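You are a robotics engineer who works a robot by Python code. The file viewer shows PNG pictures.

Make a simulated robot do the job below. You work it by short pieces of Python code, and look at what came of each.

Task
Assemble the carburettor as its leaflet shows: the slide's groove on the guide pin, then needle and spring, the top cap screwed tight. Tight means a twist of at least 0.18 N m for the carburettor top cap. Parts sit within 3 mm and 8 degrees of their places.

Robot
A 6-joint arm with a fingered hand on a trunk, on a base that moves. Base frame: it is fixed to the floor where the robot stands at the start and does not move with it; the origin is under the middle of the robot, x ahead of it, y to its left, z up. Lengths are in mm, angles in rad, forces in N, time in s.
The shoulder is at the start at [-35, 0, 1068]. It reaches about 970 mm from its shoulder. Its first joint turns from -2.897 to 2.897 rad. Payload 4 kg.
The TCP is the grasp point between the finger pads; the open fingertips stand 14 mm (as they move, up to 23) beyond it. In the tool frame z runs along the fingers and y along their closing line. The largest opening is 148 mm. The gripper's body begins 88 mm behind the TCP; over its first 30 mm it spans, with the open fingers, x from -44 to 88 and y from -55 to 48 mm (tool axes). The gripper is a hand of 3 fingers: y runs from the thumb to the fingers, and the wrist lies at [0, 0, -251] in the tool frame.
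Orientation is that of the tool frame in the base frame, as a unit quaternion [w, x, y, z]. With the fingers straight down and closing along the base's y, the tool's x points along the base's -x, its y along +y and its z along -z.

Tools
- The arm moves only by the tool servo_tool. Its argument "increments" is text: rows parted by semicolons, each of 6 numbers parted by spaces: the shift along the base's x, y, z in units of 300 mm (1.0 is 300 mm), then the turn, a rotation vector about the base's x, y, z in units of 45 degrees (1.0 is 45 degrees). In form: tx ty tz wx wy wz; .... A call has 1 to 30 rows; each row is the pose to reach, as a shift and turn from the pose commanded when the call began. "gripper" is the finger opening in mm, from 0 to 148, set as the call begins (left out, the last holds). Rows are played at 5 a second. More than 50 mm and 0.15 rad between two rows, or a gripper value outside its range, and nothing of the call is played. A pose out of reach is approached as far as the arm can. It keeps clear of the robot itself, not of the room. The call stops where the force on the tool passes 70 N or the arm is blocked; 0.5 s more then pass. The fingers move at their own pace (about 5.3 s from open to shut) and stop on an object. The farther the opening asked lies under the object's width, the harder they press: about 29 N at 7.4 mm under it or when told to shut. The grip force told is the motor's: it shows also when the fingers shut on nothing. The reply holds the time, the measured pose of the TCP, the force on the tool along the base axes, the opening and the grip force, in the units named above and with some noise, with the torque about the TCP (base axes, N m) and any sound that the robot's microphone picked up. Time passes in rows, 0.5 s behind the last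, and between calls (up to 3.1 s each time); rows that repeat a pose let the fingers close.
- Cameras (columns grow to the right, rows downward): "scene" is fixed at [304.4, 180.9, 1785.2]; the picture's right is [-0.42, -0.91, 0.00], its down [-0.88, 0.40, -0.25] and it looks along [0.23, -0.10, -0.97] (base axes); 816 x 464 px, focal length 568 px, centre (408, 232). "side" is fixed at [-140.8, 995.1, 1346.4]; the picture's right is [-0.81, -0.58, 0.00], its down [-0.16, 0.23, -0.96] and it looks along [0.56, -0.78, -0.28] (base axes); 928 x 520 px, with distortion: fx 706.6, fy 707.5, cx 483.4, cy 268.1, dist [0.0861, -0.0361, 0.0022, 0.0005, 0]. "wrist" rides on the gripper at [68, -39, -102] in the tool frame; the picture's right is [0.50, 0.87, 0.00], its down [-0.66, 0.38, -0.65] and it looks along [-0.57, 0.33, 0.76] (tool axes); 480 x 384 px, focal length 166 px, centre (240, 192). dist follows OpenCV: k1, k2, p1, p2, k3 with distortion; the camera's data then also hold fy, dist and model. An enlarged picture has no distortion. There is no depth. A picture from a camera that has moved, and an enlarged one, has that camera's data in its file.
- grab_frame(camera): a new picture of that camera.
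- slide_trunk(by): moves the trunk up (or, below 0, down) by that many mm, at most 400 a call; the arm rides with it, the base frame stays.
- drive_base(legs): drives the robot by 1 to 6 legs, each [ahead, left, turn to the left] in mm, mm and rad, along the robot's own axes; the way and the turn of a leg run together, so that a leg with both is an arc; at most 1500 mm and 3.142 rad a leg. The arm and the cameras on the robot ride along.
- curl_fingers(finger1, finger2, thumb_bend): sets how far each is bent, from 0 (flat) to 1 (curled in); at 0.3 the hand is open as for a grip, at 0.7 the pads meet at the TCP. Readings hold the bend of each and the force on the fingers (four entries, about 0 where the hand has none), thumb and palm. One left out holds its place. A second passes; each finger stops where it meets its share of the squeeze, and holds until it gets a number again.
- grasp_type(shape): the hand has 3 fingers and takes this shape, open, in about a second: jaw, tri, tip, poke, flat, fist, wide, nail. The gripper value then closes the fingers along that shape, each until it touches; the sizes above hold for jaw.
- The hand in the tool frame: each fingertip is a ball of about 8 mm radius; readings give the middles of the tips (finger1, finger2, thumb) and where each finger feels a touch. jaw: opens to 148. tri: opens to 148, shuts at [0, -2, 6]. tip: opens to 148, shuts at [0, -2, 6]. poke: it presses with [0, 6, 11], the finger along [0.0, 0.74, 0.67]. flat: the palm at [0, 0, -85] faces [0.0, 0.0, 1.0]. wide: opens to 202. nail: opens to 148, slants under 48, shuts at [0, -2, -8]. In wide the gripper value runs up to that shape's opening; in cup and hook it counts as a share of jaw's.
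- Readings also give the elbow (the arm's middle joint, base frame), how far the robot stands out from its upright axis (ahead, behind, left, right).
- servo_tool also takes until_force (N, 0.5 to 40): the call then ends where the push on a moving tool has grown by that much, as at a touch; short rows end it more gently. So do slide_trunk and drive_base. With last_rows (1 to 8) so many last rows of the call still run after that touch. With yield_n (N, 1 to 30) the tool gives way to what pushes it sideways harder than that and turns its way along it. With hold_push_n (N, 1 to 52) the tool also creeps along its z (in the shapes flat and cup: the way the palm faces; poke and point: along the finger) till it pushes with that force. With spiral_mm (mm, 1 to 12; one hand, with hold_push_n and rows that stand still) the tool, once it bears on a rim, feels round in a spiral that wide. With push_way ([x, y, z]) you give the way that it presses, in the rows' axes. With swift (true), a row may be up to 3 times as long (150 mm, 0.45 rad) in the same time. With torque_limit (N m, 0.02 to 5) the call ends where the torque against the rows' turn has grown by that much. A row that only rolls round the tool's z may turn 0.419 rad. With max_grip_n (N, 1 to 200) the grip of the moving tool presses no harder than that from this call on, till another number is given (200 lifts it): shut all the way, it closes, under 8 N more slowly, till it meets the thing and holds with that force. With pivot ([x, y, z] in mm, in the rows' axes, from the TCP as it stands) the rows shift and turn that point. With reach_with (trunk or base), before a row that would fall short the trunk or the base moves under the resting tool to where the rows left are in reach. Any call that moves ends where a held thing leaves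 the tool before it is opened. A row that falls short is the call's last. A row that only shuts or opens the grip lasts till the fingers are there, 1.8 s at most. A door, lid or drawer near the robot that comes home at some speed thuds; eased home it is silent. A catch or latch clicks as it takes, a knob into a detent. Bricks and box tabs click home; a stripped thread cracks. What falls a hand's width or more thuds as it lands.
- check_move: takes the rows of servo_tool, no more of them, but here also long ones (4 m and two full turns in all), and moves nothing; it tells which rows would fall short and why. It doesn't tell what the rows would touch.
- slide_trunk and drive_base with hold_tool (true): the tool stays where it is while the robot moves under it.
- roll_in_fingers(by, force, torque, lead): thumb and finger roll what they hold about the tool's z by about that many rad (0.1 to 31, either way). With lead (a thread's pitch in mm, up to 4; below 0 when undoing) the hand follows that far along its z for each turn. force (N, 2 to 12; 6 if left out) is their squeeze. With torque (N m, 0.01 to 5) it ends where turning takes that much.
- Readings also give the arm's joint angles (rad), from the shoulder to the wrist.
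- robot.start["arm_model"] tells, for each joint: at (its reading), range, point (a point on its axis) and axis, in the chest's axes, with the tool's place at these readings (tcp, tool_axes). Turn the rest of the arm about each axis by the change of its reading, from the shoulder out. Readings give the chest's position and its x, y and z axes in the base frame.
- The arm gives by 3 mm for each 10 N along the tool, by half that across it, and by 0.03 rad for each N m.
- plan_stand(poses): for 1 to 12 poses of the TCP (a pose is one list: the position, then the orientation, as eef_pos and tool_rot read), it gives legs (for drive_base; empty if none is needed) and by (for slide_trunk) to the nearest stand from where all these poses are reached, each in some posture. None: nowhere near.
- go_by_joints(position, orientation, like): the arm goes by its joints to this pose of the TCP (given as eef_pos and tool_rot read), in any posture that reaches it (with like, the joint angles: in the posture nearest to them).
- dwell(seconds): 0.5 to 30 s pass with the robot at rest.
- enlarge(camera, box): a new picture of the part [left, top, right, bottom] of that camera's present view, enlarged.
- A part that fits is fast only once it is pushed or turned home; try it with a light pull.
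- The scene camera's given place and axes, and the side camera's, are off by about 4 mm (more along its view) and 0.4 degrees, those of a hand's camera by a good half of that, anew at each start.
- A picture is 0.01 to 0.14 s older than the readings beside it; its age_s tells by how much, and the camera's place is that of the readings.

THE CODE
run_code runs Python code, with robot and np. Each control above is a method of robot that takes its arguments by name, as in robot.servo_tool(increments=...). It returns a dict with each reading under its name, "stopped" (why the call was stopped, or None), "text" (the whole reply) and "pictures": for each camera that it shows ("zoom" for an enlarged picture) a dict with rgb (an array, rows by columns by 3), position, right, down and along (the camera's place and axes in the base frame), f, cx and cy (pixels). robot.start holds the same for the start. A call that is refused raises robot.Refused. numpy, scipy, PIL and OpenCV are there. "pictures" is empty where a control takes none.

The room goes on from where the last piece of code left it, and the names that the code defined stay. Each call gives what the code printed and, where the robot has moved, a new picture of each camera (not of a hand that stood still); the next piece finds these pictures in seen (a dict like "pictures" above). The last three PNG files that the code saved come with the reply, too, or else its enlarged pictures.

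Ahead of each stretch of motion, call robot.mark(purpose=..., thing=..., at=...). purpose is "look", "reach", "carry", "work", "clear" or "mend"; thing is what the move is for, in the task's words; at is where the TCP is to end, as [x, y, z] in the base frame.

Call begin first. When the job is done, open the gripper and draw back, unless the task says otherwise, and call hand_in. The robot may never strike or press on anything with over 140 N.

Request:
begin()

```text
The code runs in /workdir/runs/start0.
time: 0.0
eef_pos: [344.5, -31.1, 1195.8]
tool_rot: [0.0, -0.001, 1.0, 0.0]
force: [-0.6, 0.3, 0.2]
wrist_torque: [-0.02, 0.04, -0.02]
grip_width: 148.1
grip_force: 0.1
shape: jaw
bend: [0.3, 0.3, 0.3]
finger forces: [0.0, 0.1, 0.1, 0.0, 0.0, 0.1]
fingertips: [[70.7, 40.6, 5.8], [-71.4, 41.2, 5.9], [0.1, -82.1, 6.2]]
joint angles: [0.098, -0.183, 0.0, 1.682, 0.017, 1.473, -1.669]
elbow: [-2.6, 1.1, 1440.9]
trunk travel left (down, up): [-220.0, 97.0]
robot x, y, heading: [1.0, 2.8, -0.003]
stands out: [427.0, 304.0, 351.0, 260.0]
chest position: [-64.3, -0.2, 1072.7]
chest axes: [[0.9853, 0.0, -0.171], [0.0, 1.0, 0.0], [0.171, 0.0, 0.9853]]
at 0 s; pictures: scene, wrist, side
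```

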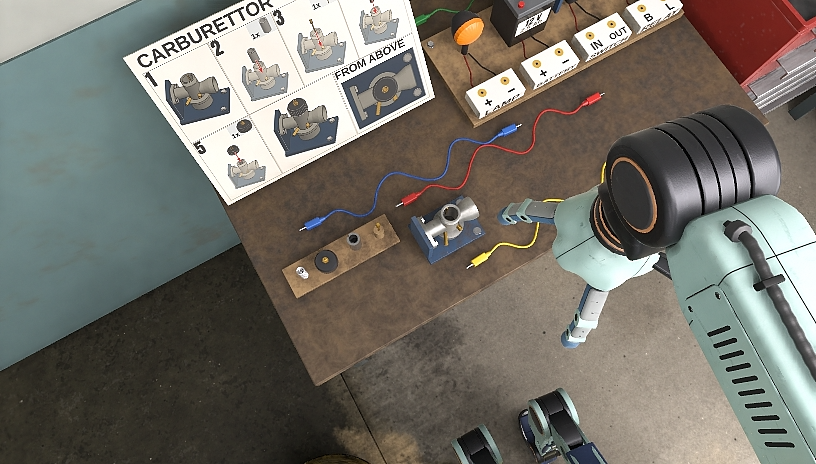

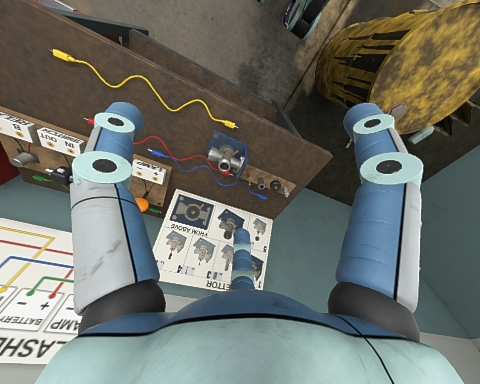

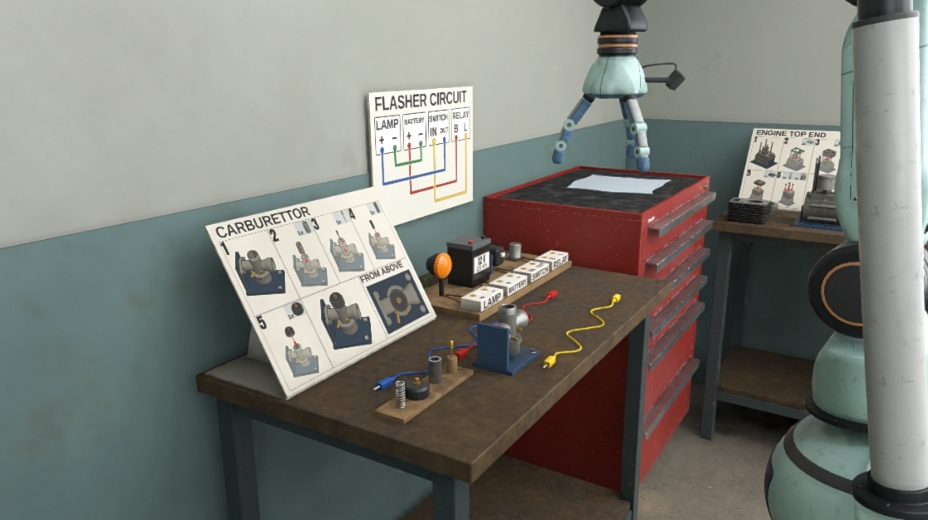

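```python
from PIL import Image
def zoom(cam, box, name):
    r = robot.enlarge(camera=cam, box=box)
    p = r['pictures']['zoom']
    Image.fromarray(p['rgb']).save(name)
    return p
z1=zoom('scene',[120,0,440,210],'a.png')
z2=zoom('side',[200,180,440,400],'b.png')
z3=zoom('scene',[275,180,495,305],'c.png')
print(z1['rgb'].shape,{k:v for k,v in z1.items() if k!='rgb'})
print(robot.start.keys())
print(robot.start['arm_model'])
```

```text
(464, 816, 3) {'position': array([ 304.4,  180.9, 1785.2]), 'right': array([-0.4162, -0.9093,  0.    ]), 'down': array([-0.8807,  0.4032, -0.2485]), 'along': array([ 0.226 , -0.1034, -0.9686]), 'f': 1255.7, 'cx': 690.8, 'cy': 512.6, 'age_s': 0.076}
dict_keys(['stopped', 'text', 'time', 'eef_pos', 'tool_rot', 'force', 'wrist_torque', 'grip_width', 'grip_force', 'shape', 'bend', 'finger forces', 'fingertips', 'joint angles', 'elbow', 'trunk travel left (down, up)', 'robot x, y, heading', 'stands out', 'chest position', 'chest axes', 'pictures', 'arm_model'])
{'at': [0.09756, -0.18396, 0.0, 1.68162, 0.01676, 1.47253, -1.66871], 'range': [[-2.86234, 2.86234], [-1.46608, 2.05949], [0.0, 0.0], [0.03491, 2.56563], [-2.86234, 2.86234], [-2.00713, 2.00713], [-3.00197, 3.00197]], 'point': [[30.0, 0.0, -167.5], [30.0, 0.0, 0.0], [9.6, 2.0, 110.4], [-1.0, 3.0, 375.0], [106.0, -7.4, 421.0], [339.3, -30.3, 438.2], [351.3, -30.3, 369.2]], 'axis': [[0.0, 0.0, -1.0], [0.0975, 0.9952, 0.0], [0.0, 0.0, 0.0], [0.0975, 0.9952, 0.0], [0.9926, -0.0972, 0.073], [0.0963, 0.9952, 0.0168], [0.1713, 0.0, -0.9852]], 'slides': [False, False, False, False, False, False, False], 'tcp': [382.2, -30.3, 191.2], 'tool_axes': [[-0.9852, 0.0, -0.1713], [0.0, 1.0, 0.0], [0.1713, 0.0, -0.9852]]}
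at 0 s; pictures: a.png, b.png, c.png
```

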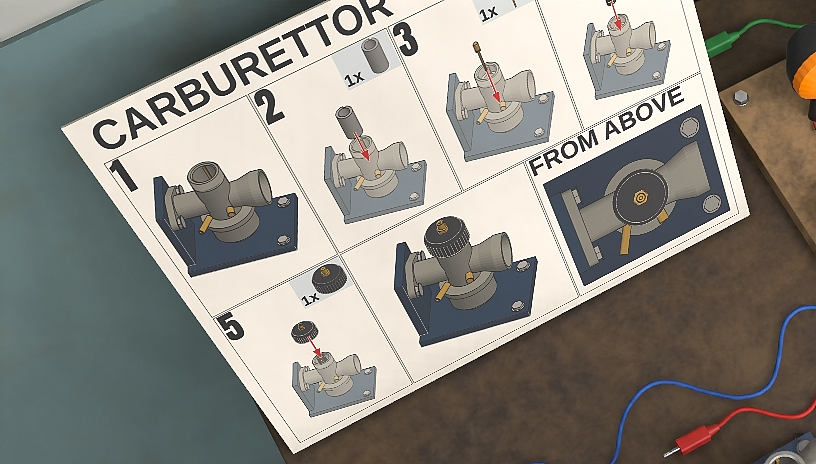

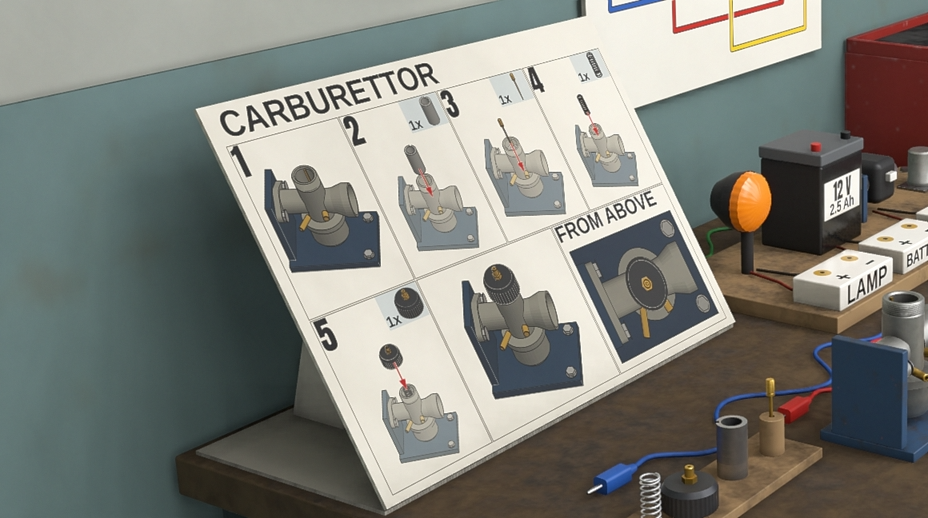

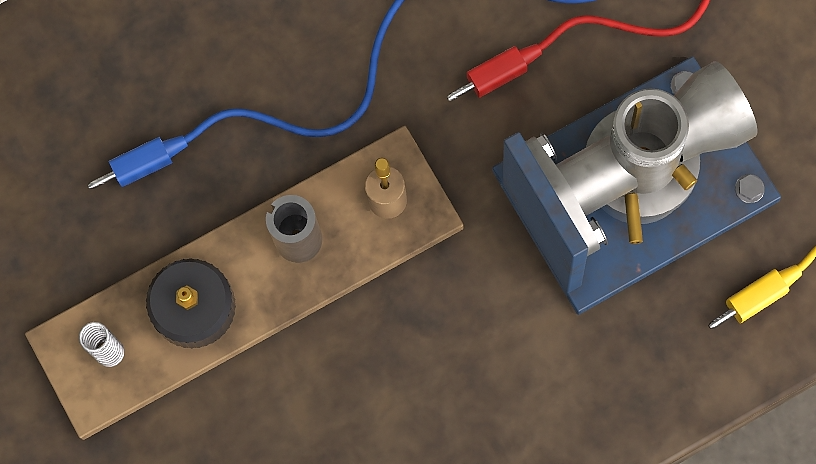

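```python
zs1=zoom('scene',[410,185,490,245],'a.png')
zs2=zoom('scene',[335,212,395,257],'b.png')
zs3=zoom('scene',[285,240,345,285],'c.png')
for z in (zs1,zs2,zs3): print({k:v for k,v in z.items() if k in('f','cx','cy')})
```

```text
{'f': 4395.1, 'cx': 83.2, 'cy': 363.5}
{'f': 5860.2, 'cx': 851.4, 'cy': 206.2}
{'f': 5860.2, 'cx': 1366.9, 'cy': -82.5}
at 0 s; pictures: a.png, b.png, c.png
```

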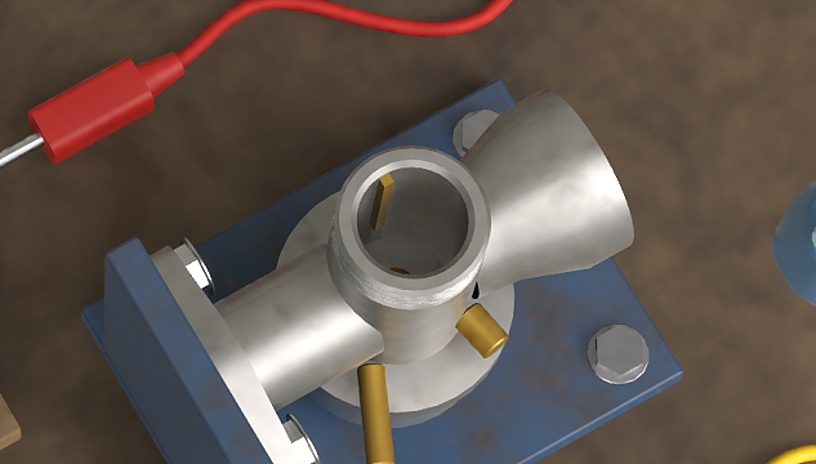

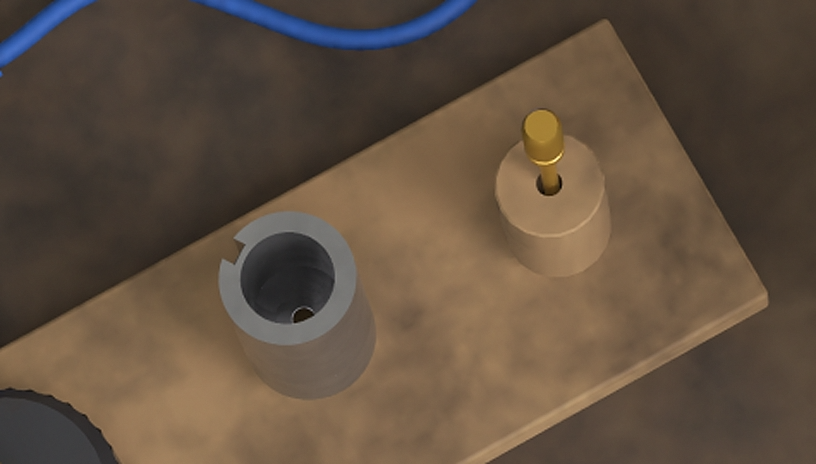

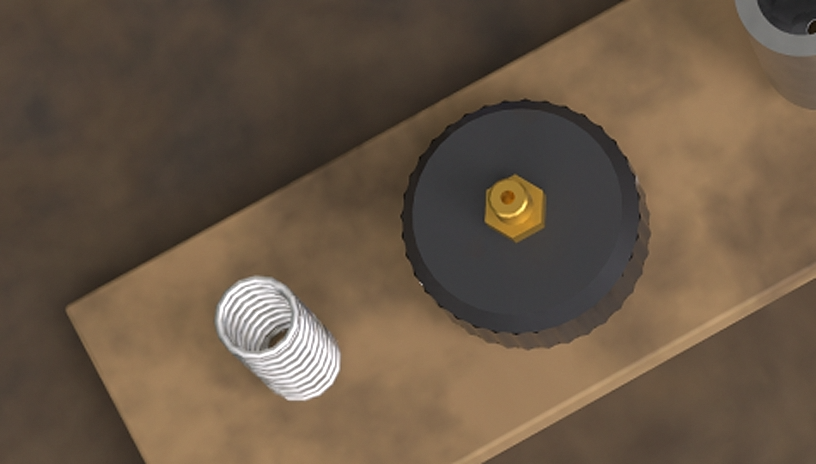

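```python
zd1=zoom('side',[460,295,560,380],'a.png')
zd2=zoom('side',[410,330,480,395],'b.png')
zd3=zoom('side',[370,365,450,425],'c.png')
for z in (zd1,zd2,zd3): print({k:v for k,v in z.items() if k!='rgb'})
```

```text
{'position': array([-140.8,  995.1, 1346.4]), 'right': array([-0.8144, -0.5803,  0.    ]), 'down': array([-0.1647,  0.2312, -0.9589]), 'along': array([ 0.5565, -0.7809, -0.2838]), 'f': 4333.2, 'cx': 301.2, 'cy': -164.7, 'age_s': 0.108}
{'position': array([-140.8,  995.1, 1346.4]), 'right': array([-0.8144, -0.5803,  0.    ]), 'down': array([-0.1647,  0.2312, -0.9589]), 'along': array([ 0.5565, -0.7809, -0.2838]), 'f': 5674.2, 'cx': 771.8, 'cy': -495.3, 'age_s': 0.108}
{'position': array([-140.8,  995.1, 1346.4]), 'right': array([-0.8144, -0.5803,  0.    ]), 'down': array([-0.1647,  0.2312, -0.9589]), 'along': array([ 0.5565, -0.7809, -0.2838]), 'f': 6162.8, 'cx': 1101.4, 'cy': -840.3, 'age_s': 0.108}
at 0 s; pictures: a.png, b.png, c.png
```

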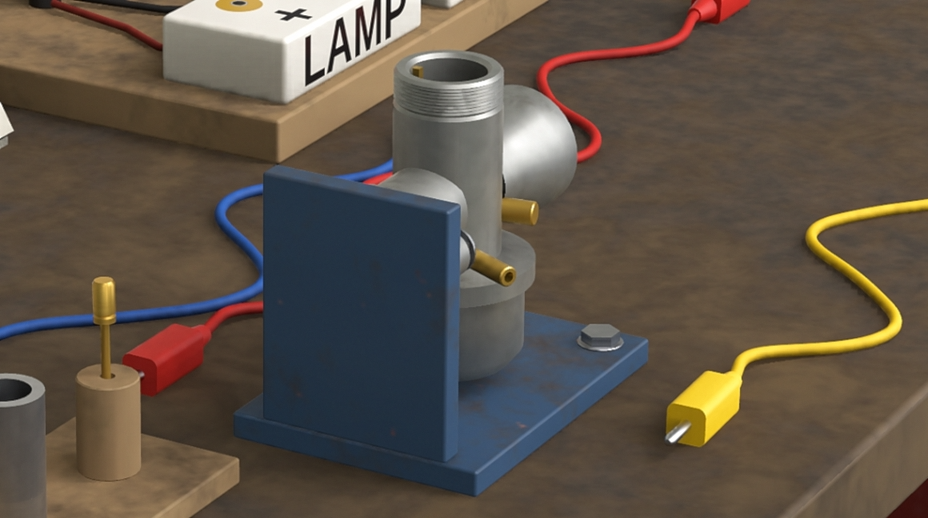

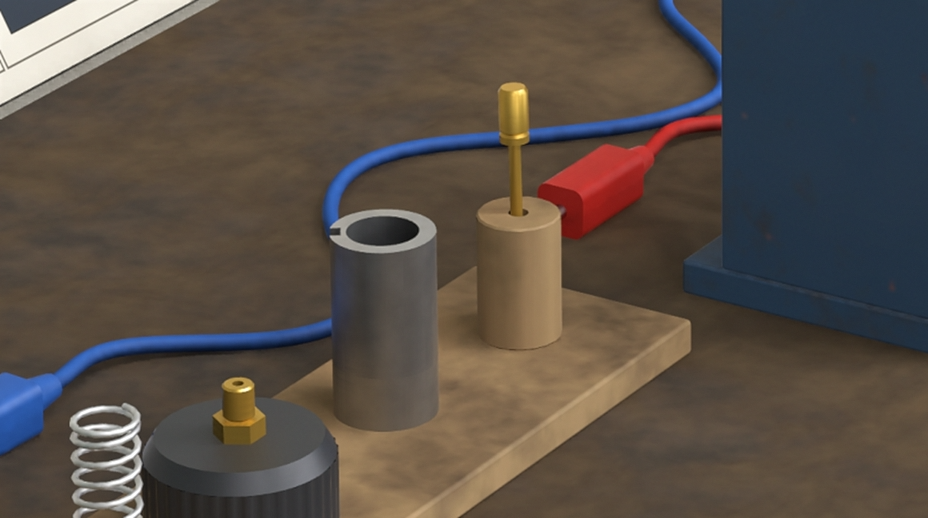

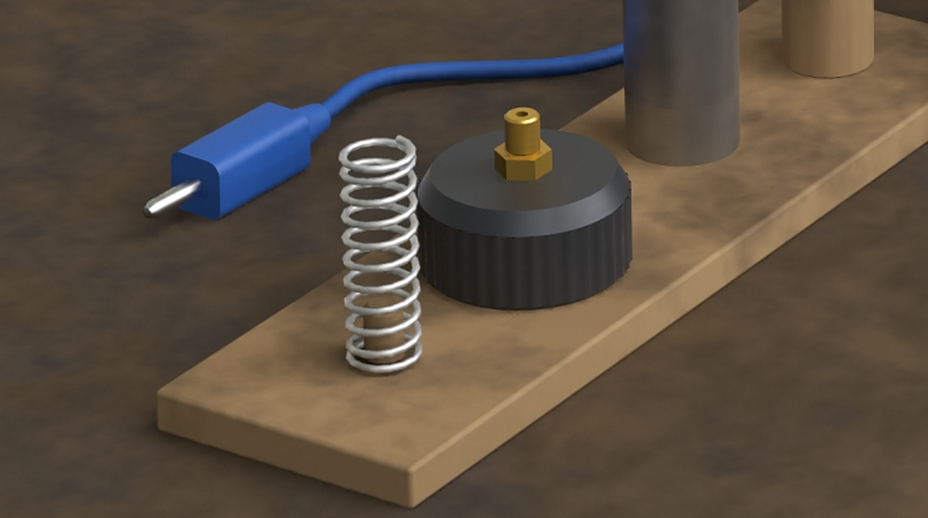

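```python
zl1=zoom('scene',[215,10,350,110],'a.png')
zl2=zoom('side',[280,195,405,290],'b.png')
def ray(p,u,v):
    d=np.array(p['along'])+np.array(p['right'])*(u-p['cx'])/p['f']+np.array(p['down'])*(v-p['cy'])/p.get('fy',p['f'])
    return np.array(p['position'],float), d/np.linalg.norm(d)
def tri(*rays):
    A=np.zeros((3,3));b=np.zeros(3)
    for o,d in rays:
        M=np.eye(3)-np.outer(d,d);A+=M;b+=M@o
    x=np.linalg.solve(A,b)
    return x,[round(float(np.linalg.norm(np.cross(x-o,d))),2) for o,d in rays]
def proj(p,X):
    d=np.array(X,float)-p['position']
    z=d@p['along']
    return np.array([p['cx']+p['f']*(d@p['right'])/z,p['cy']+p['f']*(d@p['down'])/z]).T
def onz(r,z):
    o,d=r; return o+d*(z-o[2])/d[2]
np.set_printoptions(precision=2,suppress=True)
pairs={
'bore':((zs1,413,217),(zd1,448.5,69)),
'slide':((zs2,288,277),(zd2,383,230.5)),
'needle':((zs2,541,125),(zd2,513,87)),
'hold':((zs2,549.5,184),(zd2,518,213)),
'captip':((zs3,507.5,197),(zd3,522,114)),
'spring':((zs3,257,316),(zd3,378,153)),
'board1':((zs2,767,295),(zd2,690,322)),
'board2':((zs3,67,309),(zd3,159,393)),
'bolt':((zs1,620,352),(zd1,600,331)),
'plate':((zs1,682,373),(zd1,648,340)),
'pin':((zs1,386,180),(zd1,418,68)),
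}
for k,(a,b) in pairs.items():
    print(k,*tri(ray(*a),ray(*b)))
```

```text
bore [504.42  16.25 929.76] [0.43, 0.43]
slide [543.78 170.68 875.52] [0.33, 0.33]
needle [545.76 124.74 891.18] [0.33, 0.33]
hold [543.75 125.86 863.41] [0.53, 0.53]
captip [534.45 227.19 865.72] [0.3, 0.3]
spring [530.59 269.82 875.78] [0.19, 0.19]
board1 [518.58  98.94 835.01] [0.6, 0.6]
board2 [554.64 301.72 835.76] [0.21, 0.21]
bolt [478.75 -29.19 839.29] [1.06, 1.06]
plate [469.27 -40.75 834.76] [0.81, 0.81]
pin [514.06  17.59 928.46] [0.41, 0.41]
at 0 s; pictures: a.png, b.png
```

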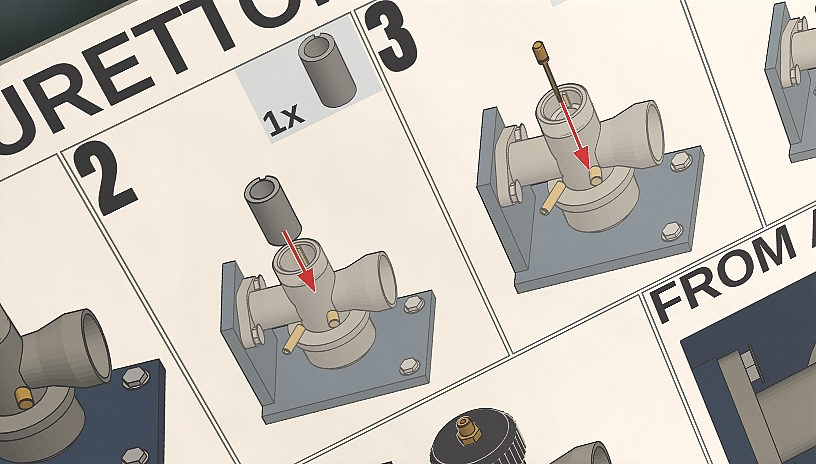

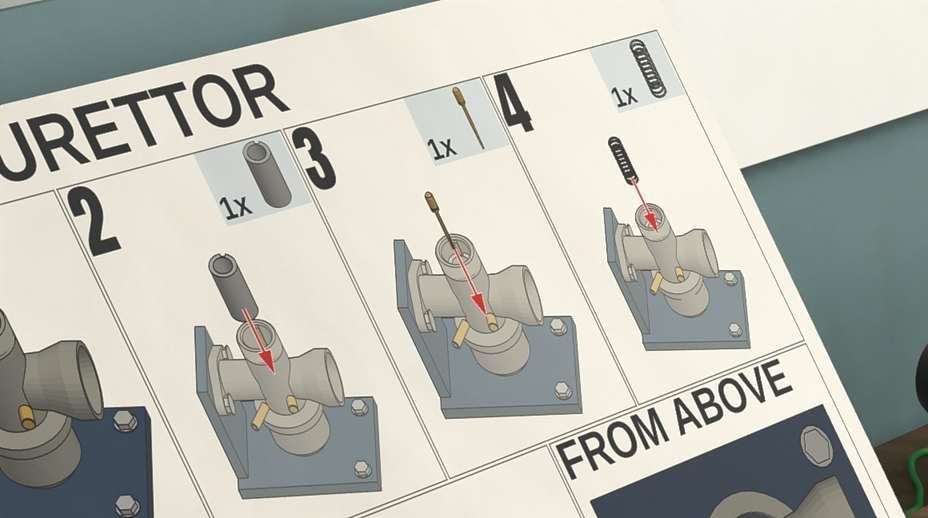

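```python
zw1=zoom('wrist',[195,122,275,186],'a.png')
zw2=zoom('wrist',[230,150,310,214],'b.png')
zh=zoom('side',[530,40,700,180],'c.png')
print({k:v for k,v in zw1.items() if k!='rgb'}, zw1['rgb'].shape)
print({k:v for k,v in zw2.items() if k!='rgb'})
P0={k:tri(ray(*a),ray(*b))[0] for k,(a,b) in pairs.items()}
for k,X in P0.items(): print(k,proj(zw1,X),proj(zw2,X))
def big(p,name,s=2,box=None):
    im=Image.fromarray(p['rgb'])
    if box: im=im.crop(box)
    im.resize((int(im.width*s),int(im.height*s)),Image.BICUBIC).save(name)
big(zw1,'a.png');big(zw2,'b.png')
```

```text
{'position': array([ 275.4,  -69.5, 1296.8]), 'right': array([-0.5 ,  0.87, -0.  ]), 'down': array([0.66, 0.38, 0.65]), 'along': array([ 0.57,  0.33, -0.76]), 'f': 997.5, 'cx': 270.0, 'cy': 420.0, 'age_s': 0.093} (384, 480, 3)
{'position': array([ 275.4,  -69.5, 1296.8]), 'right': array([-0.5 ,  0.87, -0.  ]), 'down': array([0.66, 0.38, 0.65]), 'along': array([ 0.57,  0.33, -0.76]), 'f': 997.5, 'cx': 60.0, 'cy': 252.0, 'age_s': 0.093}
bore [178.35 288.14] [-31.65 120.14]
slide [404.57 403.99] [194.57 235.99]
needle [333.47 392.05] [123.47 224.05]
hold [334.75 358.15] [124.75 190.15]
captip [493.57 420.08] [283.57 252.08]
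spring [559.48 455.15] [349.48 287.15]
board1 [315.21 274.71] [105.21 106.71]
board2 [559.26 454.74] [349.26 286.74]
bolt [130.22 103.12] [-79.78 -64.88]
plate [117.29  70.42] [-92.71 -97.58]
pin [171.53 303.66] [-38.47 135.66]
at 0 s; pictures: c.png, a.png, b.png
```

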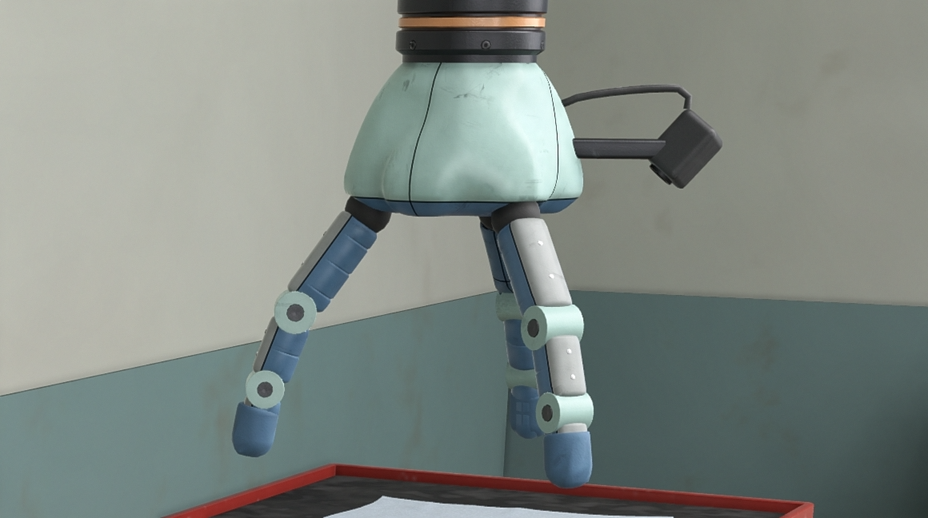

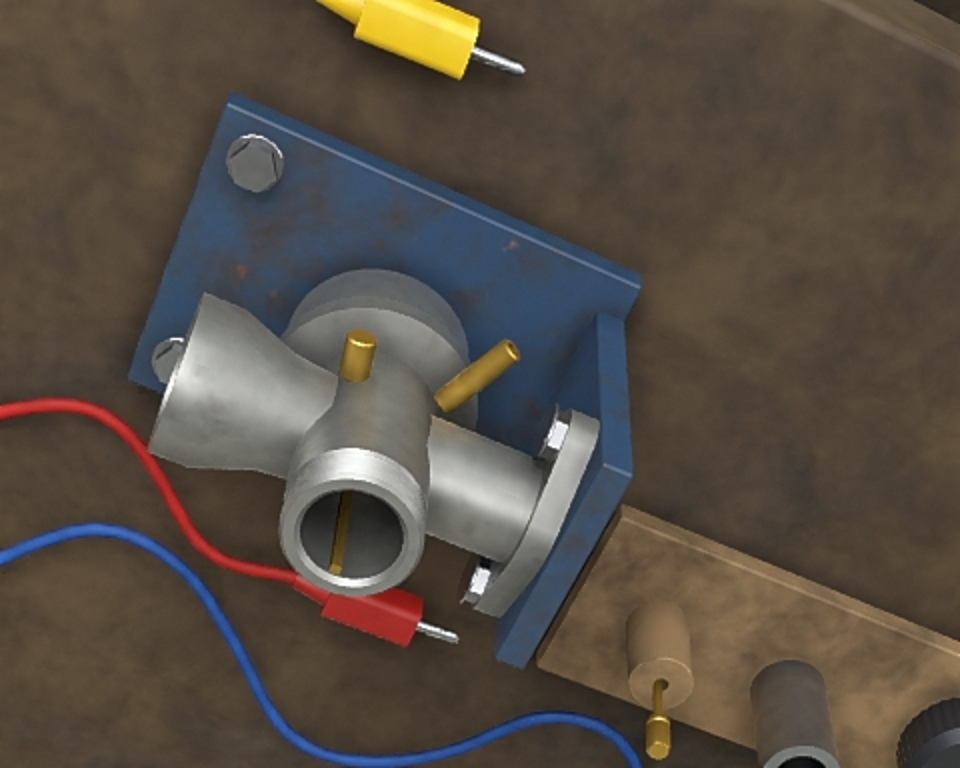

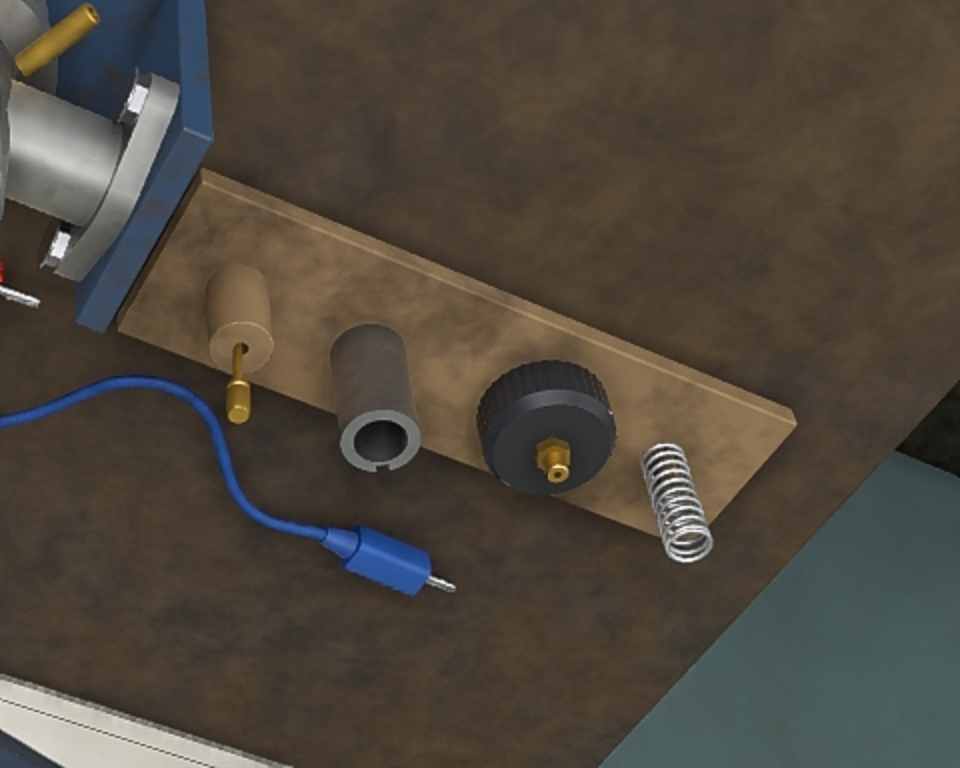

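```python
zf1=zoom('scene',[490,180,580,250],'a.png')
zf2=zoom('scene',[540,285,630,355],'b.png')
zf3=zoom('side',[545,110,660,178],'c.png')
from scipy.spatial.transform import Rotation as Ro
def Rq(q): return Ro.from_quat([q[1],q[2],q[3],q[0]]).as_matrix()
s=robot.start
R0=Rq(s['tool_rot']);p0=np.array(s['eef_pos'])
for t in [[71,41,6],[-71,41,6],[0,-82,6]]:
    X=p0+R0@t
    print(X,proj(zf1,X),proj(zf2,X),proj(zf3,X))
print(zf1['f'],zf3['f'])
r=robot.grab_frame(camera='wrist');print(r.keys(), r['text'])
np.set_printoptions(precision=4,suppress=True)
for i in range(4):
    r=robot.grab_frame(camera='wrist');print({k:v for k,v in r['pictures']['wrist'].items() if k!='rgb'})
```

```text
[ 273.42    9.76 1189.8 ] [ 646.94 1026.04] [315.44 330.04] [771.35 448.56]
[ 415.42   10.04 1189.8 ] [230.02 230.94] [-101.48 -465.06] [128.99 389.3 ]
[ 344.66 -113.1  1189.8 ] [1098.11  307.75] [ 766.61 -388.25] [692.73 351.45]
3767.2 5404.6
dict_keys(['stopped', 'text', 'taken', 'pictures']) taken
{'position': array([ 275.4,  -69.5, 1296.8]), 'right': array([-0.4998,  0.8661, -0.0005]), 'down': array([0.6551, 0.3784, 0.654 ]), 'along': array([ 0.5667,  0.3265, -0.7565]), 'f': 166.2, 'cx': 240.0, 'cy': 192.0, 'age_s': 0.093}
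{'position': array([ 275.4,  -69.5, 1296.8]), 'right': array([-0.4998,  0.8661, -0.0005]), 'down': array([0.6551, 0.3784, 0.654 ]), 'along': array([ 0.5667,  0.3265, -0.7565]), 'f': 166.2, 'cx': 240.0, 'cy': 192.0, 'age_s': 0.093}
{'position': array([ 275.4,  -69.5, 1296.8]), 'right': array([-0.4998,  0.8661, -0.0005]), 'down': array([0.6551, 0.3784, 0.654 ]), 'along': array([ 0.5667,  0.3265, -0.7565]), 'f': 166.2, 'cx': 240.0, 'cy': 192.0, 'age_s': 0.093}
{'position': array([ 275.4,  -69.5, 1296.8]), 'right': array([-0.4998,  0.8661, -0.0005]), 'down': array([0.6551, 0.3784, 0.654 ]), 'along': array([ 0.5667,  0.3265, -0.7565]), 'f': 166.2, 'cx': 240.0, 'cy': 192.0, 'age_s': 0.093}
at 0 s; pictures: a.png, b.png, c.png
```

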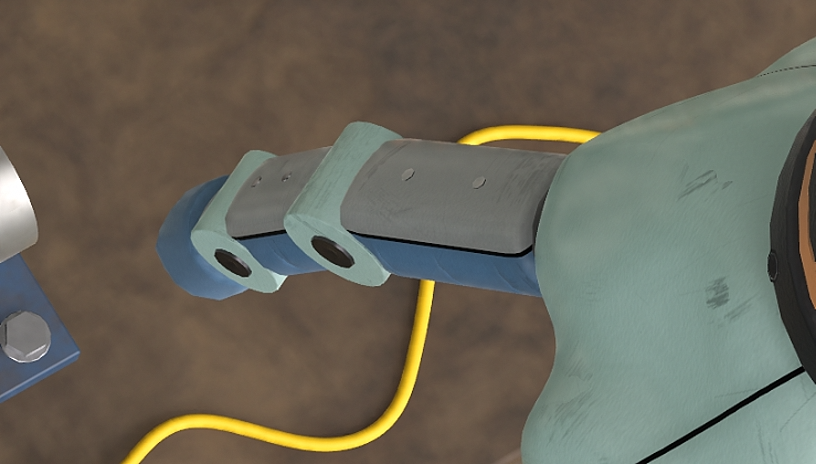

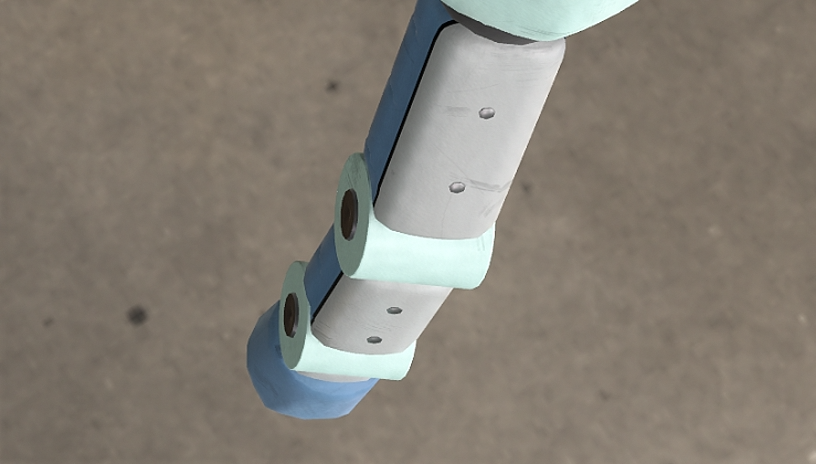

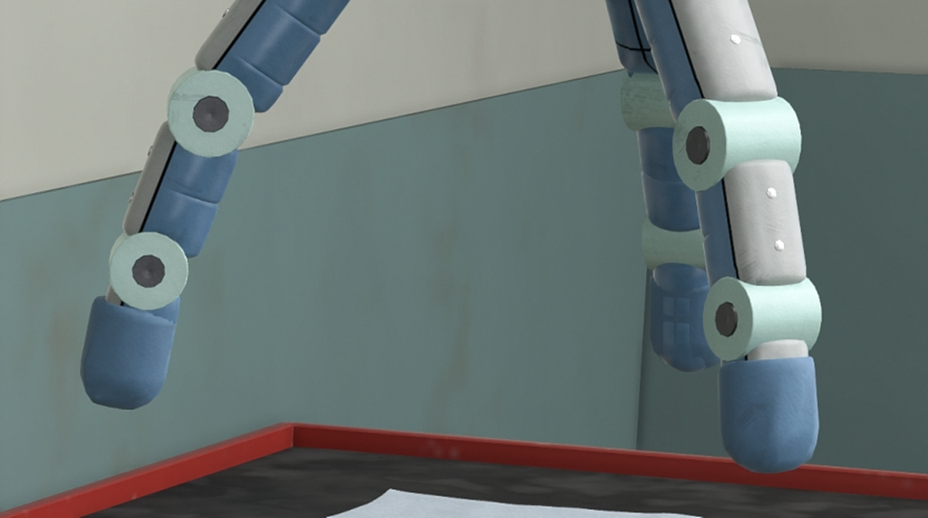

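```python
zw3=zoom('wrist',[55,95,175,191],'a.png')
zw4=zoom('wrist',[320,95,440,191],'b.png')
zw5=zoom('wrist',[195,220,290,296],'c.png')
big(zw3,'a.png');big(zw4,'b.png');big(zw5,'c.png')
for t in [[71,41,6],[-71,41,6],[0,-82,6]]:
    X=p0+R0@t
    print(X,2*proj(zw3,X),2*proj(zw4,X),2*proj(zw5,X))
```

```text
[ 273.4181    9.7579 1189.8   ] [2356.8847  256.5188] [236.8847 256.5188] [1562.4438 -939.1868]
[ 415.4179   10.0419 1189.8   ] [1472.6013 1146.2038] [-647.3987 1146.2038] [445.4543 184.6258]
[ 344.664  -113.0998 1189.8   ] [572.1827 260.11  ] [-1547.8173   260.11  ] [-691.9167 -934.6506]
at 0 s; pictures: a.png, b.png, c.png
```

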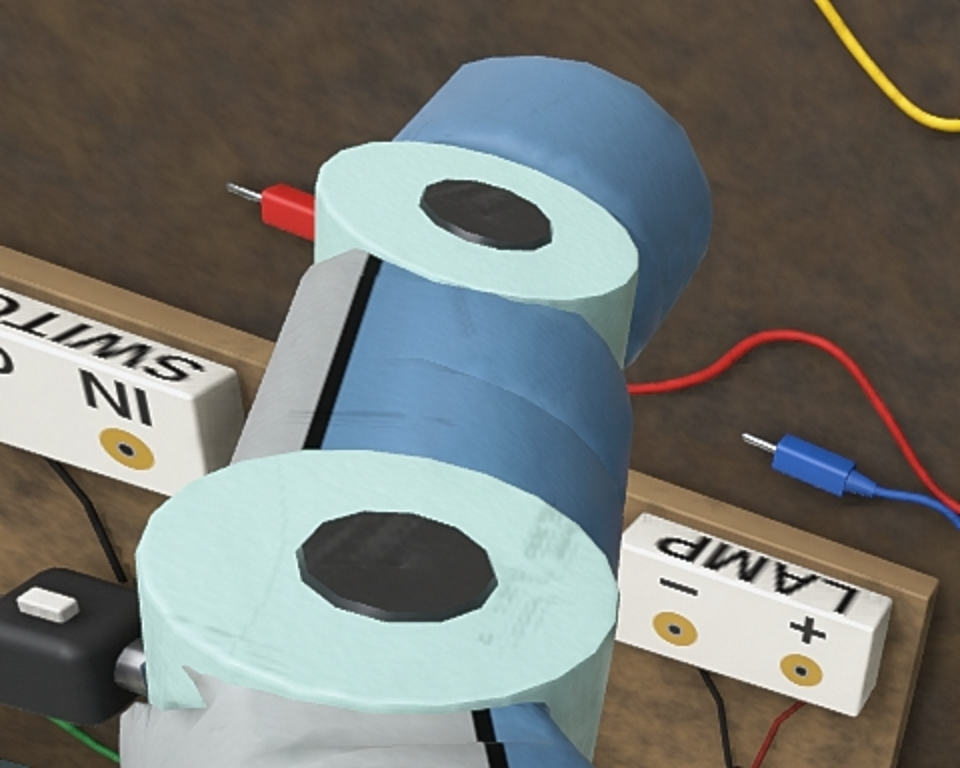

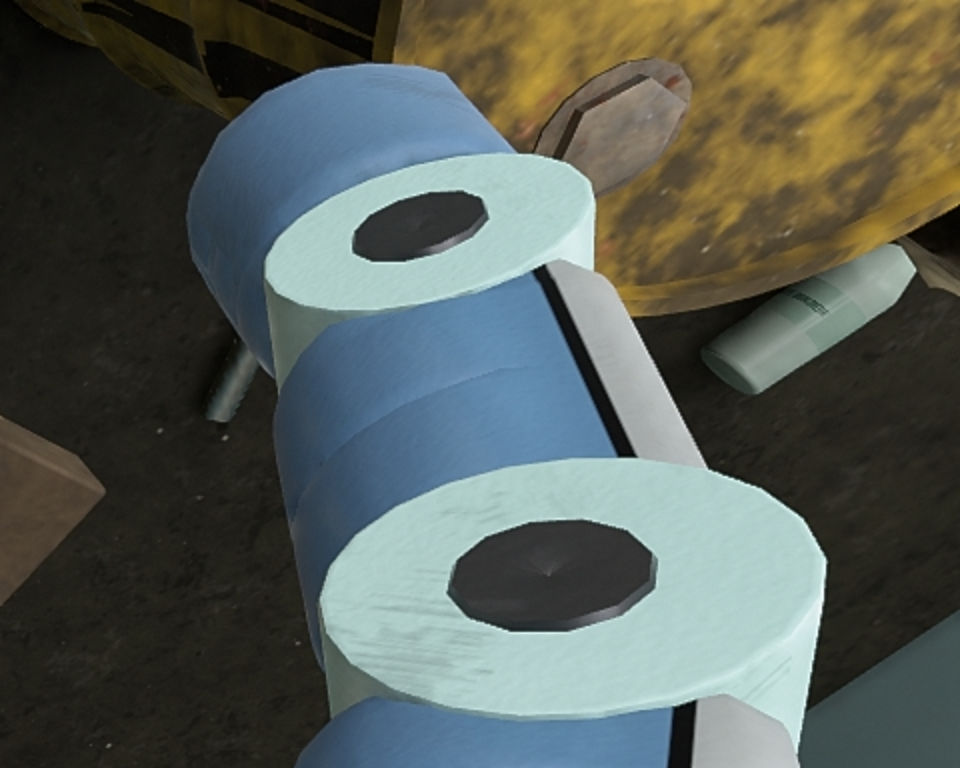

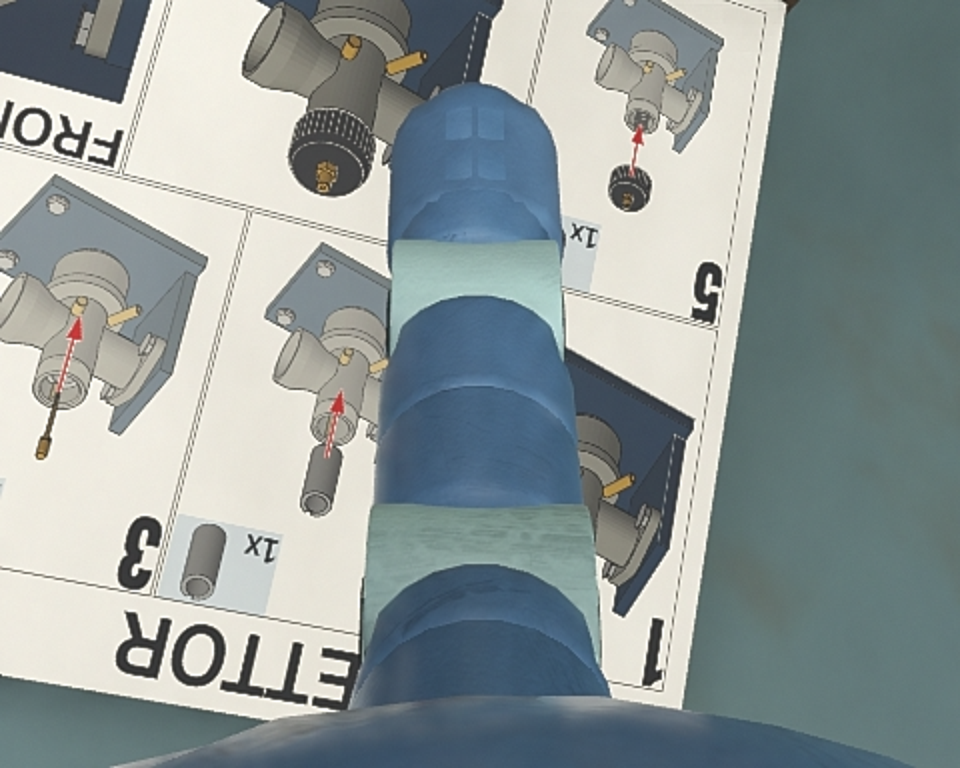

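```python
zs4=zoom('scene',[455,20,665,140],'a.png')
zd4=zoom('side',[455,245,635,345],'b.png')
zs5=zoom('scene',[290,175,500,295],'c.png')
```

```text
at 0 s; pictures: a.png, b.png, c.png
```

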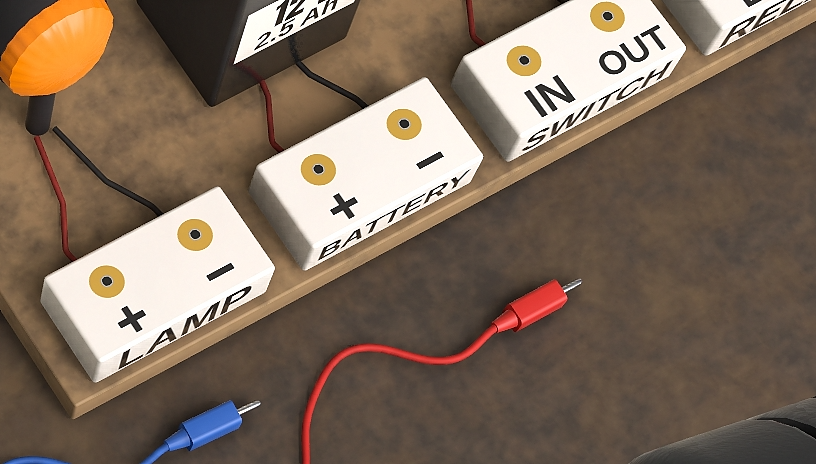

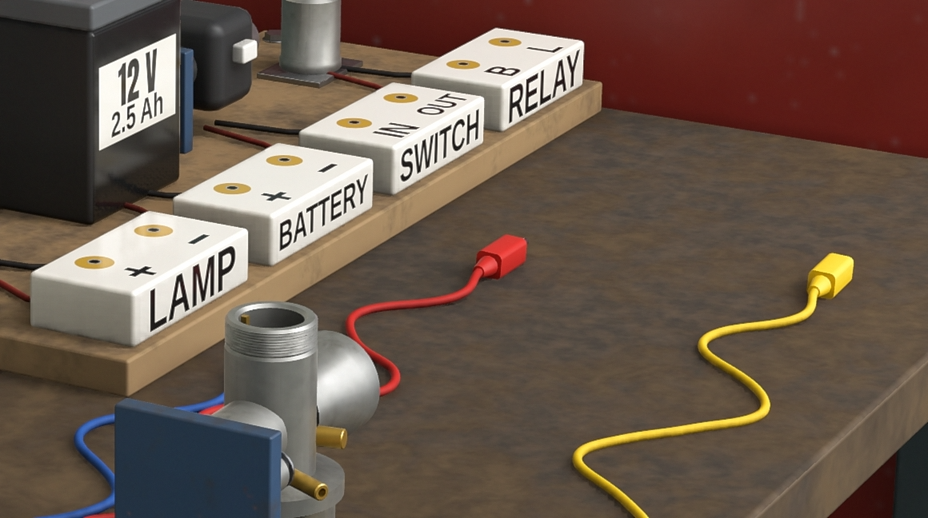

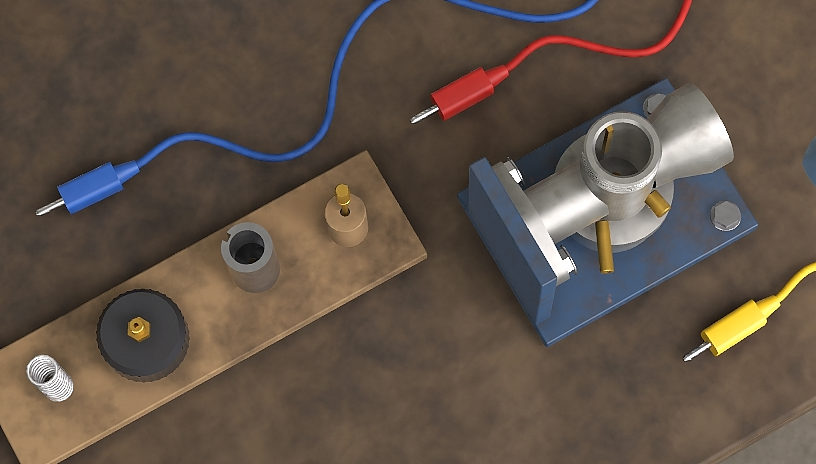

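```python
from scipy.optimize import least_squares
def camR(p): 
    M=np.array([p['right'],p['down'],p['along']]).T
    U,_,V=np.linalg.svd(M); return U@V
# nominal wrist camera in tool frame
a_=np.radians(-30); tilt=np.arccos(0.7565)
al=np.array([-np.cos(a_)*np.sin(tilt),-np.sin(a_)*np.sin(tilt),np.cos(tilt)]); ri=np.array([0.5,np.sqrt(3)/2,0]); dn=np.cross(al,ri)
RC=np.array([ri,dn,al]).T; PC=np.array([68.1,-39.3,-101.8])
def toolpose(p,rd=None):
    R=camR(p)@RC.T; t=np.array(p['position'])-R@PC
    if rd is not None:
        t=(t+np.array(rd['eef_pos']))/2
    return R,t
print(toolpose(zw1))
VIEWS={0:toolpose(zw1,robot.start)}
OBS=[] # (name, cam, view, pic, u, v, sigma_px)
def add(name,cam,view,p,u,v,s=1.0,sig=1.0): OBS.append((name,cam,view,{k:p[k] for k in p if k!='rgb'},u/s,v/s,sig))
for k,(a,b) in pairs.items():
    if k in('board2','pin'): continue
    sg=3 if k in('board1','plate','bolt','spring') else 1.2
    add(k,'scene',0,*a,sig=sg); add(k,'side',0,*b,sig=sg)
for k,u,v,sg in [('bore',351,535,.7),('bolt',254,166,1.5),('plate',229,105,1.5),('hold',661,684,.7),('needle',657.5,747,.7),('board1',622,516,1.5)]: add(k,'wrist',0,zw1,u,v,2,sg)
for k,u,v,sg in [('slide',380,441,.7),('captip',558,473,.7),('spring',688,542,1.5)]: add(k,'wrist',0,zw2,u,v,2,sg)
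for k,a,b,c in [('lp',(107,281),(94.5,262),(801,671)),('lm',(195,234),(153.5,231),(675,629)),('sin',(524,60.5),(353.5,123),(126,450))]:
    add(k,'scene',0,zs4,*a,sig=.8);add(k,'side',0,zd4,*b,sig=.8);add(k,'wrist',0,zw3,*c,2,.6)
# hand features: ('H',feature,finger,side)
FA={'f1':30,'f2':150,'th':270}
def H(feat,f,side=0): return ('H',feat,f,side)
add(H('d2','th',1),'wrist',0,zw3,487,212,2,1.5);add(H('d1','th',1),'wrist',0,zw3,399,562,2,1.5)
add(H('d2','f1',-1),'wrist',0,zw4,419,223,2,1.5);add(H('d1','f1',-1),'wrist',0,zw4,549,572,2,1.5)
add(H('tip','f2'),'wrist',0,zw5,474,165,2,3)
add(H('tip','f2'),'side',0,zf3,123,370,1,4);add(H('tip','f1'),'side',0,zf3,769,431,1,4)
add(H('d1','f2',-1),'side',0,zf3,210.5,114.5);add(H('d2','f2',-1),'side',0,zf3,148.5,271)
add(H('d1','f1',1),'side',0,zf3,697,145.5);add(H('d2','f1',1),'side',0,zf3,725.5,319)
add(H('s2','f1'),'side',0,zf3,736,39);add(H('s3','f1'),'side',0,zf3,771.5,193);add(H('s4','f1'),'side',0,zf3,779,245.5)
add(H('d1','f2',-1),'scene',0,zf1,332,252,1,1.5);add(H('d2','f2',-1),'scene',0,zf1,232,263,1,1.5)
add(H('s1','f2'),'scene',0,zf1,479,182);add(H('s2','f2'),'scene',0,zf1,408,174);add(H('s3','f2'),'scene',0,zf1,287,177);add(H('s4','f2'),'scene',0,zf1,257,182)
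add(H('d1','f1',1),'scene',0,zf2,348,214,1,1.5);add(H('d2','f1',1),'scene',0,zf2,290,315,1,1.5)
add(H('s1','f1'),'scene',0,zf2,487,113);add(H('s2','f1'),'scene',0,zf2,457,187);add(H('s3','f1'),'scene',0,zf2,394,310);add(H('s4','f1'),'scene',0,zf2,374,339)
CAL={}
def campose(cam,view,p,C,V):
    d=C[cam]
    if cam=='wrist':
        R,t=V[view]
        return R@RC@Ro.from_rotvec(d[3:]).as_matrix(), t+R@(PC+RC@d[:3])
    R=camR(p)
    return R@Ro.from_rotvec(d[3:]).as_matrix(), np.array(p['position'])+R@d[:3]
EXTRA=[]
def BA(verbose=True):
    global CAL,PT,VV,HF
    names=sorted({o[0] for o in OBS if isinstance(o[0],str)})
    hf=sorted({o[0][1] for o in OBS if not isinstance(o[0],str)})
    vs=sorted(VIEWS)
    x0=[np.zeros(18),np.zeros(6*len(vs))]
    for n in names: x0.append(tri(*[ray(o[3],o[4],o[5]) for o in OBS if o[0]==n])[0])
    for h in hf: x0.append(np.array([70,10,-30.]))
    x0=np.concatenate(x0)
    def unpack(x):
        C={'scene':x[0:6]*[1,1,1,.001,.001,.001],'side':x[6:12]*[1,1,1,.001,.001,.001],'wrist':x[12:18]*[1,1,1,.001,.001,.001]}
        V={}
        for i,v in enumerate(vs):
            d=x[18+6*i:24+6*i]; R,t=VIEWS[v]; V[v]=(Ro.from_rotvec(d[3:]*.001).as_matrix()@R,t+d[:3])
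        k=18+6*len(vs)
        P={n:x[k+3*i:k+3*i+3] for i,n in enumerate(names)}
        k+=3*len(names)
        F={n:x[k+3*i:k+3*i+3] for i,n in enumerate(hf)}
        return C,V,P,F
    def res(x):
        C,V,P,F=unpack(x); r=[]; cache={}
        for n,cam,v,p,u,w,sg in OBS:
            if isinstance(n,str): X=P[n]
            else:
                a=np.radians(FA[n[2]]); f=F[n[1]]
                X=V[v][1]+V[v][0]@np.array([f[0]*np.cos(a)-n[3]*f[1]*np.sin(a),f[0]*np.sin(a)+n[3]*f[1]*np.cos(a),f[2]])
            key=(cam,v if cam=='wrist' else 0)
            if key not in cache: cache[key]=campose(cam,v,p,C,V)
            R,t=cache[key]; d=R.T@(X-t)
            r+=[(p['cx']+p['f']*d[0]/d[2]-u)/sg,(p['cy']+p['f']*d[1]/d[2]-w)/sg]
        r+=list(x[0:6]/[3,3,5,5,5,5])+list(x[6:12]/[3,3,5,5,5,5])+list(x[12:18]/[1.8,1.8,2.5,3,3,3])
        for i in range(len(vs)): r+=list(x[18+6*i:24+6*i]/[.35,.35,.35,1,1,1])
        for h in hf: r.append((F[h][1]-10)/5)
        r+=[(F['tip'][0]-82)/.3,(F['tip'][2]-6)/.7]
        for e in EXTRA: r+=list(e(C,V,P,F))
        return np.array(r)
    s=least_squares(res,x0,loss='soft_l1',f_scale=2)
    CAL,VV,PT,HF=unpack(s.x)
    cov=np.linalg.inv(s.jac.T@s.jac); sd=np.sqrt(np.diag(cov))
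    if verbose:
        print('cost',s.cost,len(s.fun)-len(s.x))
        for c in CAL: print(c,CAL[c][:3],np.degrees(CAL[c][3:]))
        for i,v in enumerate(vs): print('view',v,s.x[18+6*i:24+6*i])
        k=18+6*len(vs)
        for i,n in enumerate(names): print(n,PT[n],sd[k+3*i:k+3*i+3])
        print(HF)
        for i,o in enumerate(OBS):
            e=s.fun[2*i:2*i+2]
            if np.abs(e).max()>2: print('  res',o[0],o[1],o[2],e)
np.set_printoptions(precision=2,suppress=True)
BA()
```

```text
(array([[-1.    ,  0.0002,  0.0003],
       [ 0.0002,  1.    , -0.0005],
       [-0.0003, -0.0005, -1.    ]]), array([ 343.5365,  -30.2624, 1195.0003]))
cost 19.114883500808062 76
scene [ 3.82 -1.84  7.02] [ 0.02 -0.08  0.06]
side [ 1.4   1.88 -2.31] [-0.16 -0.03 -0.11]
wrist [-2.41  2.3   3.45] [-0.15  0.03 -0.18]
view 0 [ 0.02  0.05  0.04 -0.14 -0.   -0.22]
board1 [521.14  94.57 826.57] [1.11 1.06 1.9 ]
bolt [480.72 -33.93 831.03] [1.07 1.   2.04]
bore [506.47  12.   922.4 ] [0.92 0.76 1.5 ]
captip [537.29 223.27 857.38] [1.03 1.25 1.66]
hold [546.42 121.63 855.23] [1.07 1.01 1.69]
lm [ 703.68 -195.84  859.29] [1.87 1.38 2.02]
lp [ 699.21 -147.93  859.68] [1.8  1.22 1.96]
needle [548.44 120.43 883.01] [1.05 0.97 1.6 ]
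plate [471.41 -45.14 827.01] [1.05 1.01 2.07]
sin [ 719.98 -378.78  859.49] [2.22 2.27 2.33]
slide [546.57 166.61 867.41] [1.05 1.09 1.64]
spring [533.55 265.96 867.3 ] [1.08 1.4  1.71]
{'d1': array([ 66.61,   9.15, -47.35]), 'd2': array([ 78.34,   8.58, -15.58]), 's1': array([ 55.62,  10.  , -79.62]), 's2': array([ 64.17,  10.  , -67.06]), 's3': array([ 78.56,  10.  , -39.01]), 's4': array([ 81.99,  10.  , -29.46]), 'tip': array([82.16, 10.  ,  5.86])}
  res ('H', 'd2', 'th', 1) wrist 0 [3.1  0.87]
at 0 s; pictures: none, as the robot has not moved
```

```python
import cv2
def cal(p,cam,view=None,rd=None):
    q=dict(p)
    if cam=='wrist':
        V={0:VV[view] if view is not None else toolpose(p,rd)}
        R,t=campose(cam,0,p,CAL,V)
    else: R,t=campose(cam,0,p,CAL,None)
    q.update(position=t,right=R[:,0],down=R[:,1],along=R[:,2]); return q
def rect(q,c,half=20,n=800):
    # image: right = -y, up = +x
    g=(np.arange(n)+.5-n/2)*2*half/n
    X=np.zeros((n,n,3));X[...,0]=c[0]-g[:,None];X[...,1]=c[1]-g[None,:];X[...,2]=c[2]
    uv=proj(q,X.reshape(-1,3)).reshape(n,n,2).astype(np.float32)-.5
    return cv2.remap(q['rgb'],uv[...,0],uv[...,1],cv2.INTER_CUBIC)
def zat(cam,X,w,name=None,rd=None):
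    p=robot.grab_frame(camera=cam)['pictures'][cam]
    q=cal(p,cam,rd=rd); u,v=proj(q,X)
    H_,W_=p['rgb'].shape[:2]; h=w*H_/W_
    u=min(max(u,w/2),W_-w/2); v=min(max(v,h/2),H_-h/2)
    z=robot.enlarge(camera=cam,box=[int(round(u-w/2)),int(round(v-h/2)),int(round(u+w/2)),int(round(v+h/2))])['pictures']['zoom']
    if name: big(z,name,2 if cam=='wrist' else 1)
    return z
def circ(im,r,half=20,col=(255,0,0)):
    n=im.shape[0]; cv2.circle(im,(n//2*16-8,n//2*16-8),int(r*n/2/half*16),col,1,cv2.LINE_AA,4); return im
a=rect(cal(zs2,'scene'),PT['slide'],16,640); b=rect(cal(zs1,'scene'),PT['bore'],16,640)
circ(a,11,16);circ(a,7.5,16);circ(b,11.5,16);circ(b,15,16)
Image.fromarray(np.hstack([a,b])).save('a.png')
q=cal(zs5,'scene')
A=onz(ray(q,546,342),827);B=onz(ray(q,757,225),827);print(A,B,np.degrees(np.arctan2(*(A-B)[1::-1]))-90)
q=cal(zw1,'wrist',0)
A=onz(ray(q,640/2,286/2),827);B=onz(ray(q,228/2,104/2),827);print(A,B,np.degrees(np.arctan2(*(A-B)[1::-1]))-90)
a=rect(cal(zw2,'wrist',0),PT['slide'],16,640); b=rect(cal(zw1,'wrist',0),PT['bore'],16,640)
circ(a,11,16);circ(a,7.5,16);circ(b,11.5,16);circ(b,15,16)
Image.fromarray(np.hstack([a,b])).save('b.png')
```

```text
[462.56  63.39 827.  ] [471.4  -44.96 827.  ] 4.663986097245555
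[461.73  62.99 827.  ] [471.73 -45.35 827.  ] 5.270336393430725
at 0 s; pictures: a.png, b.png
```

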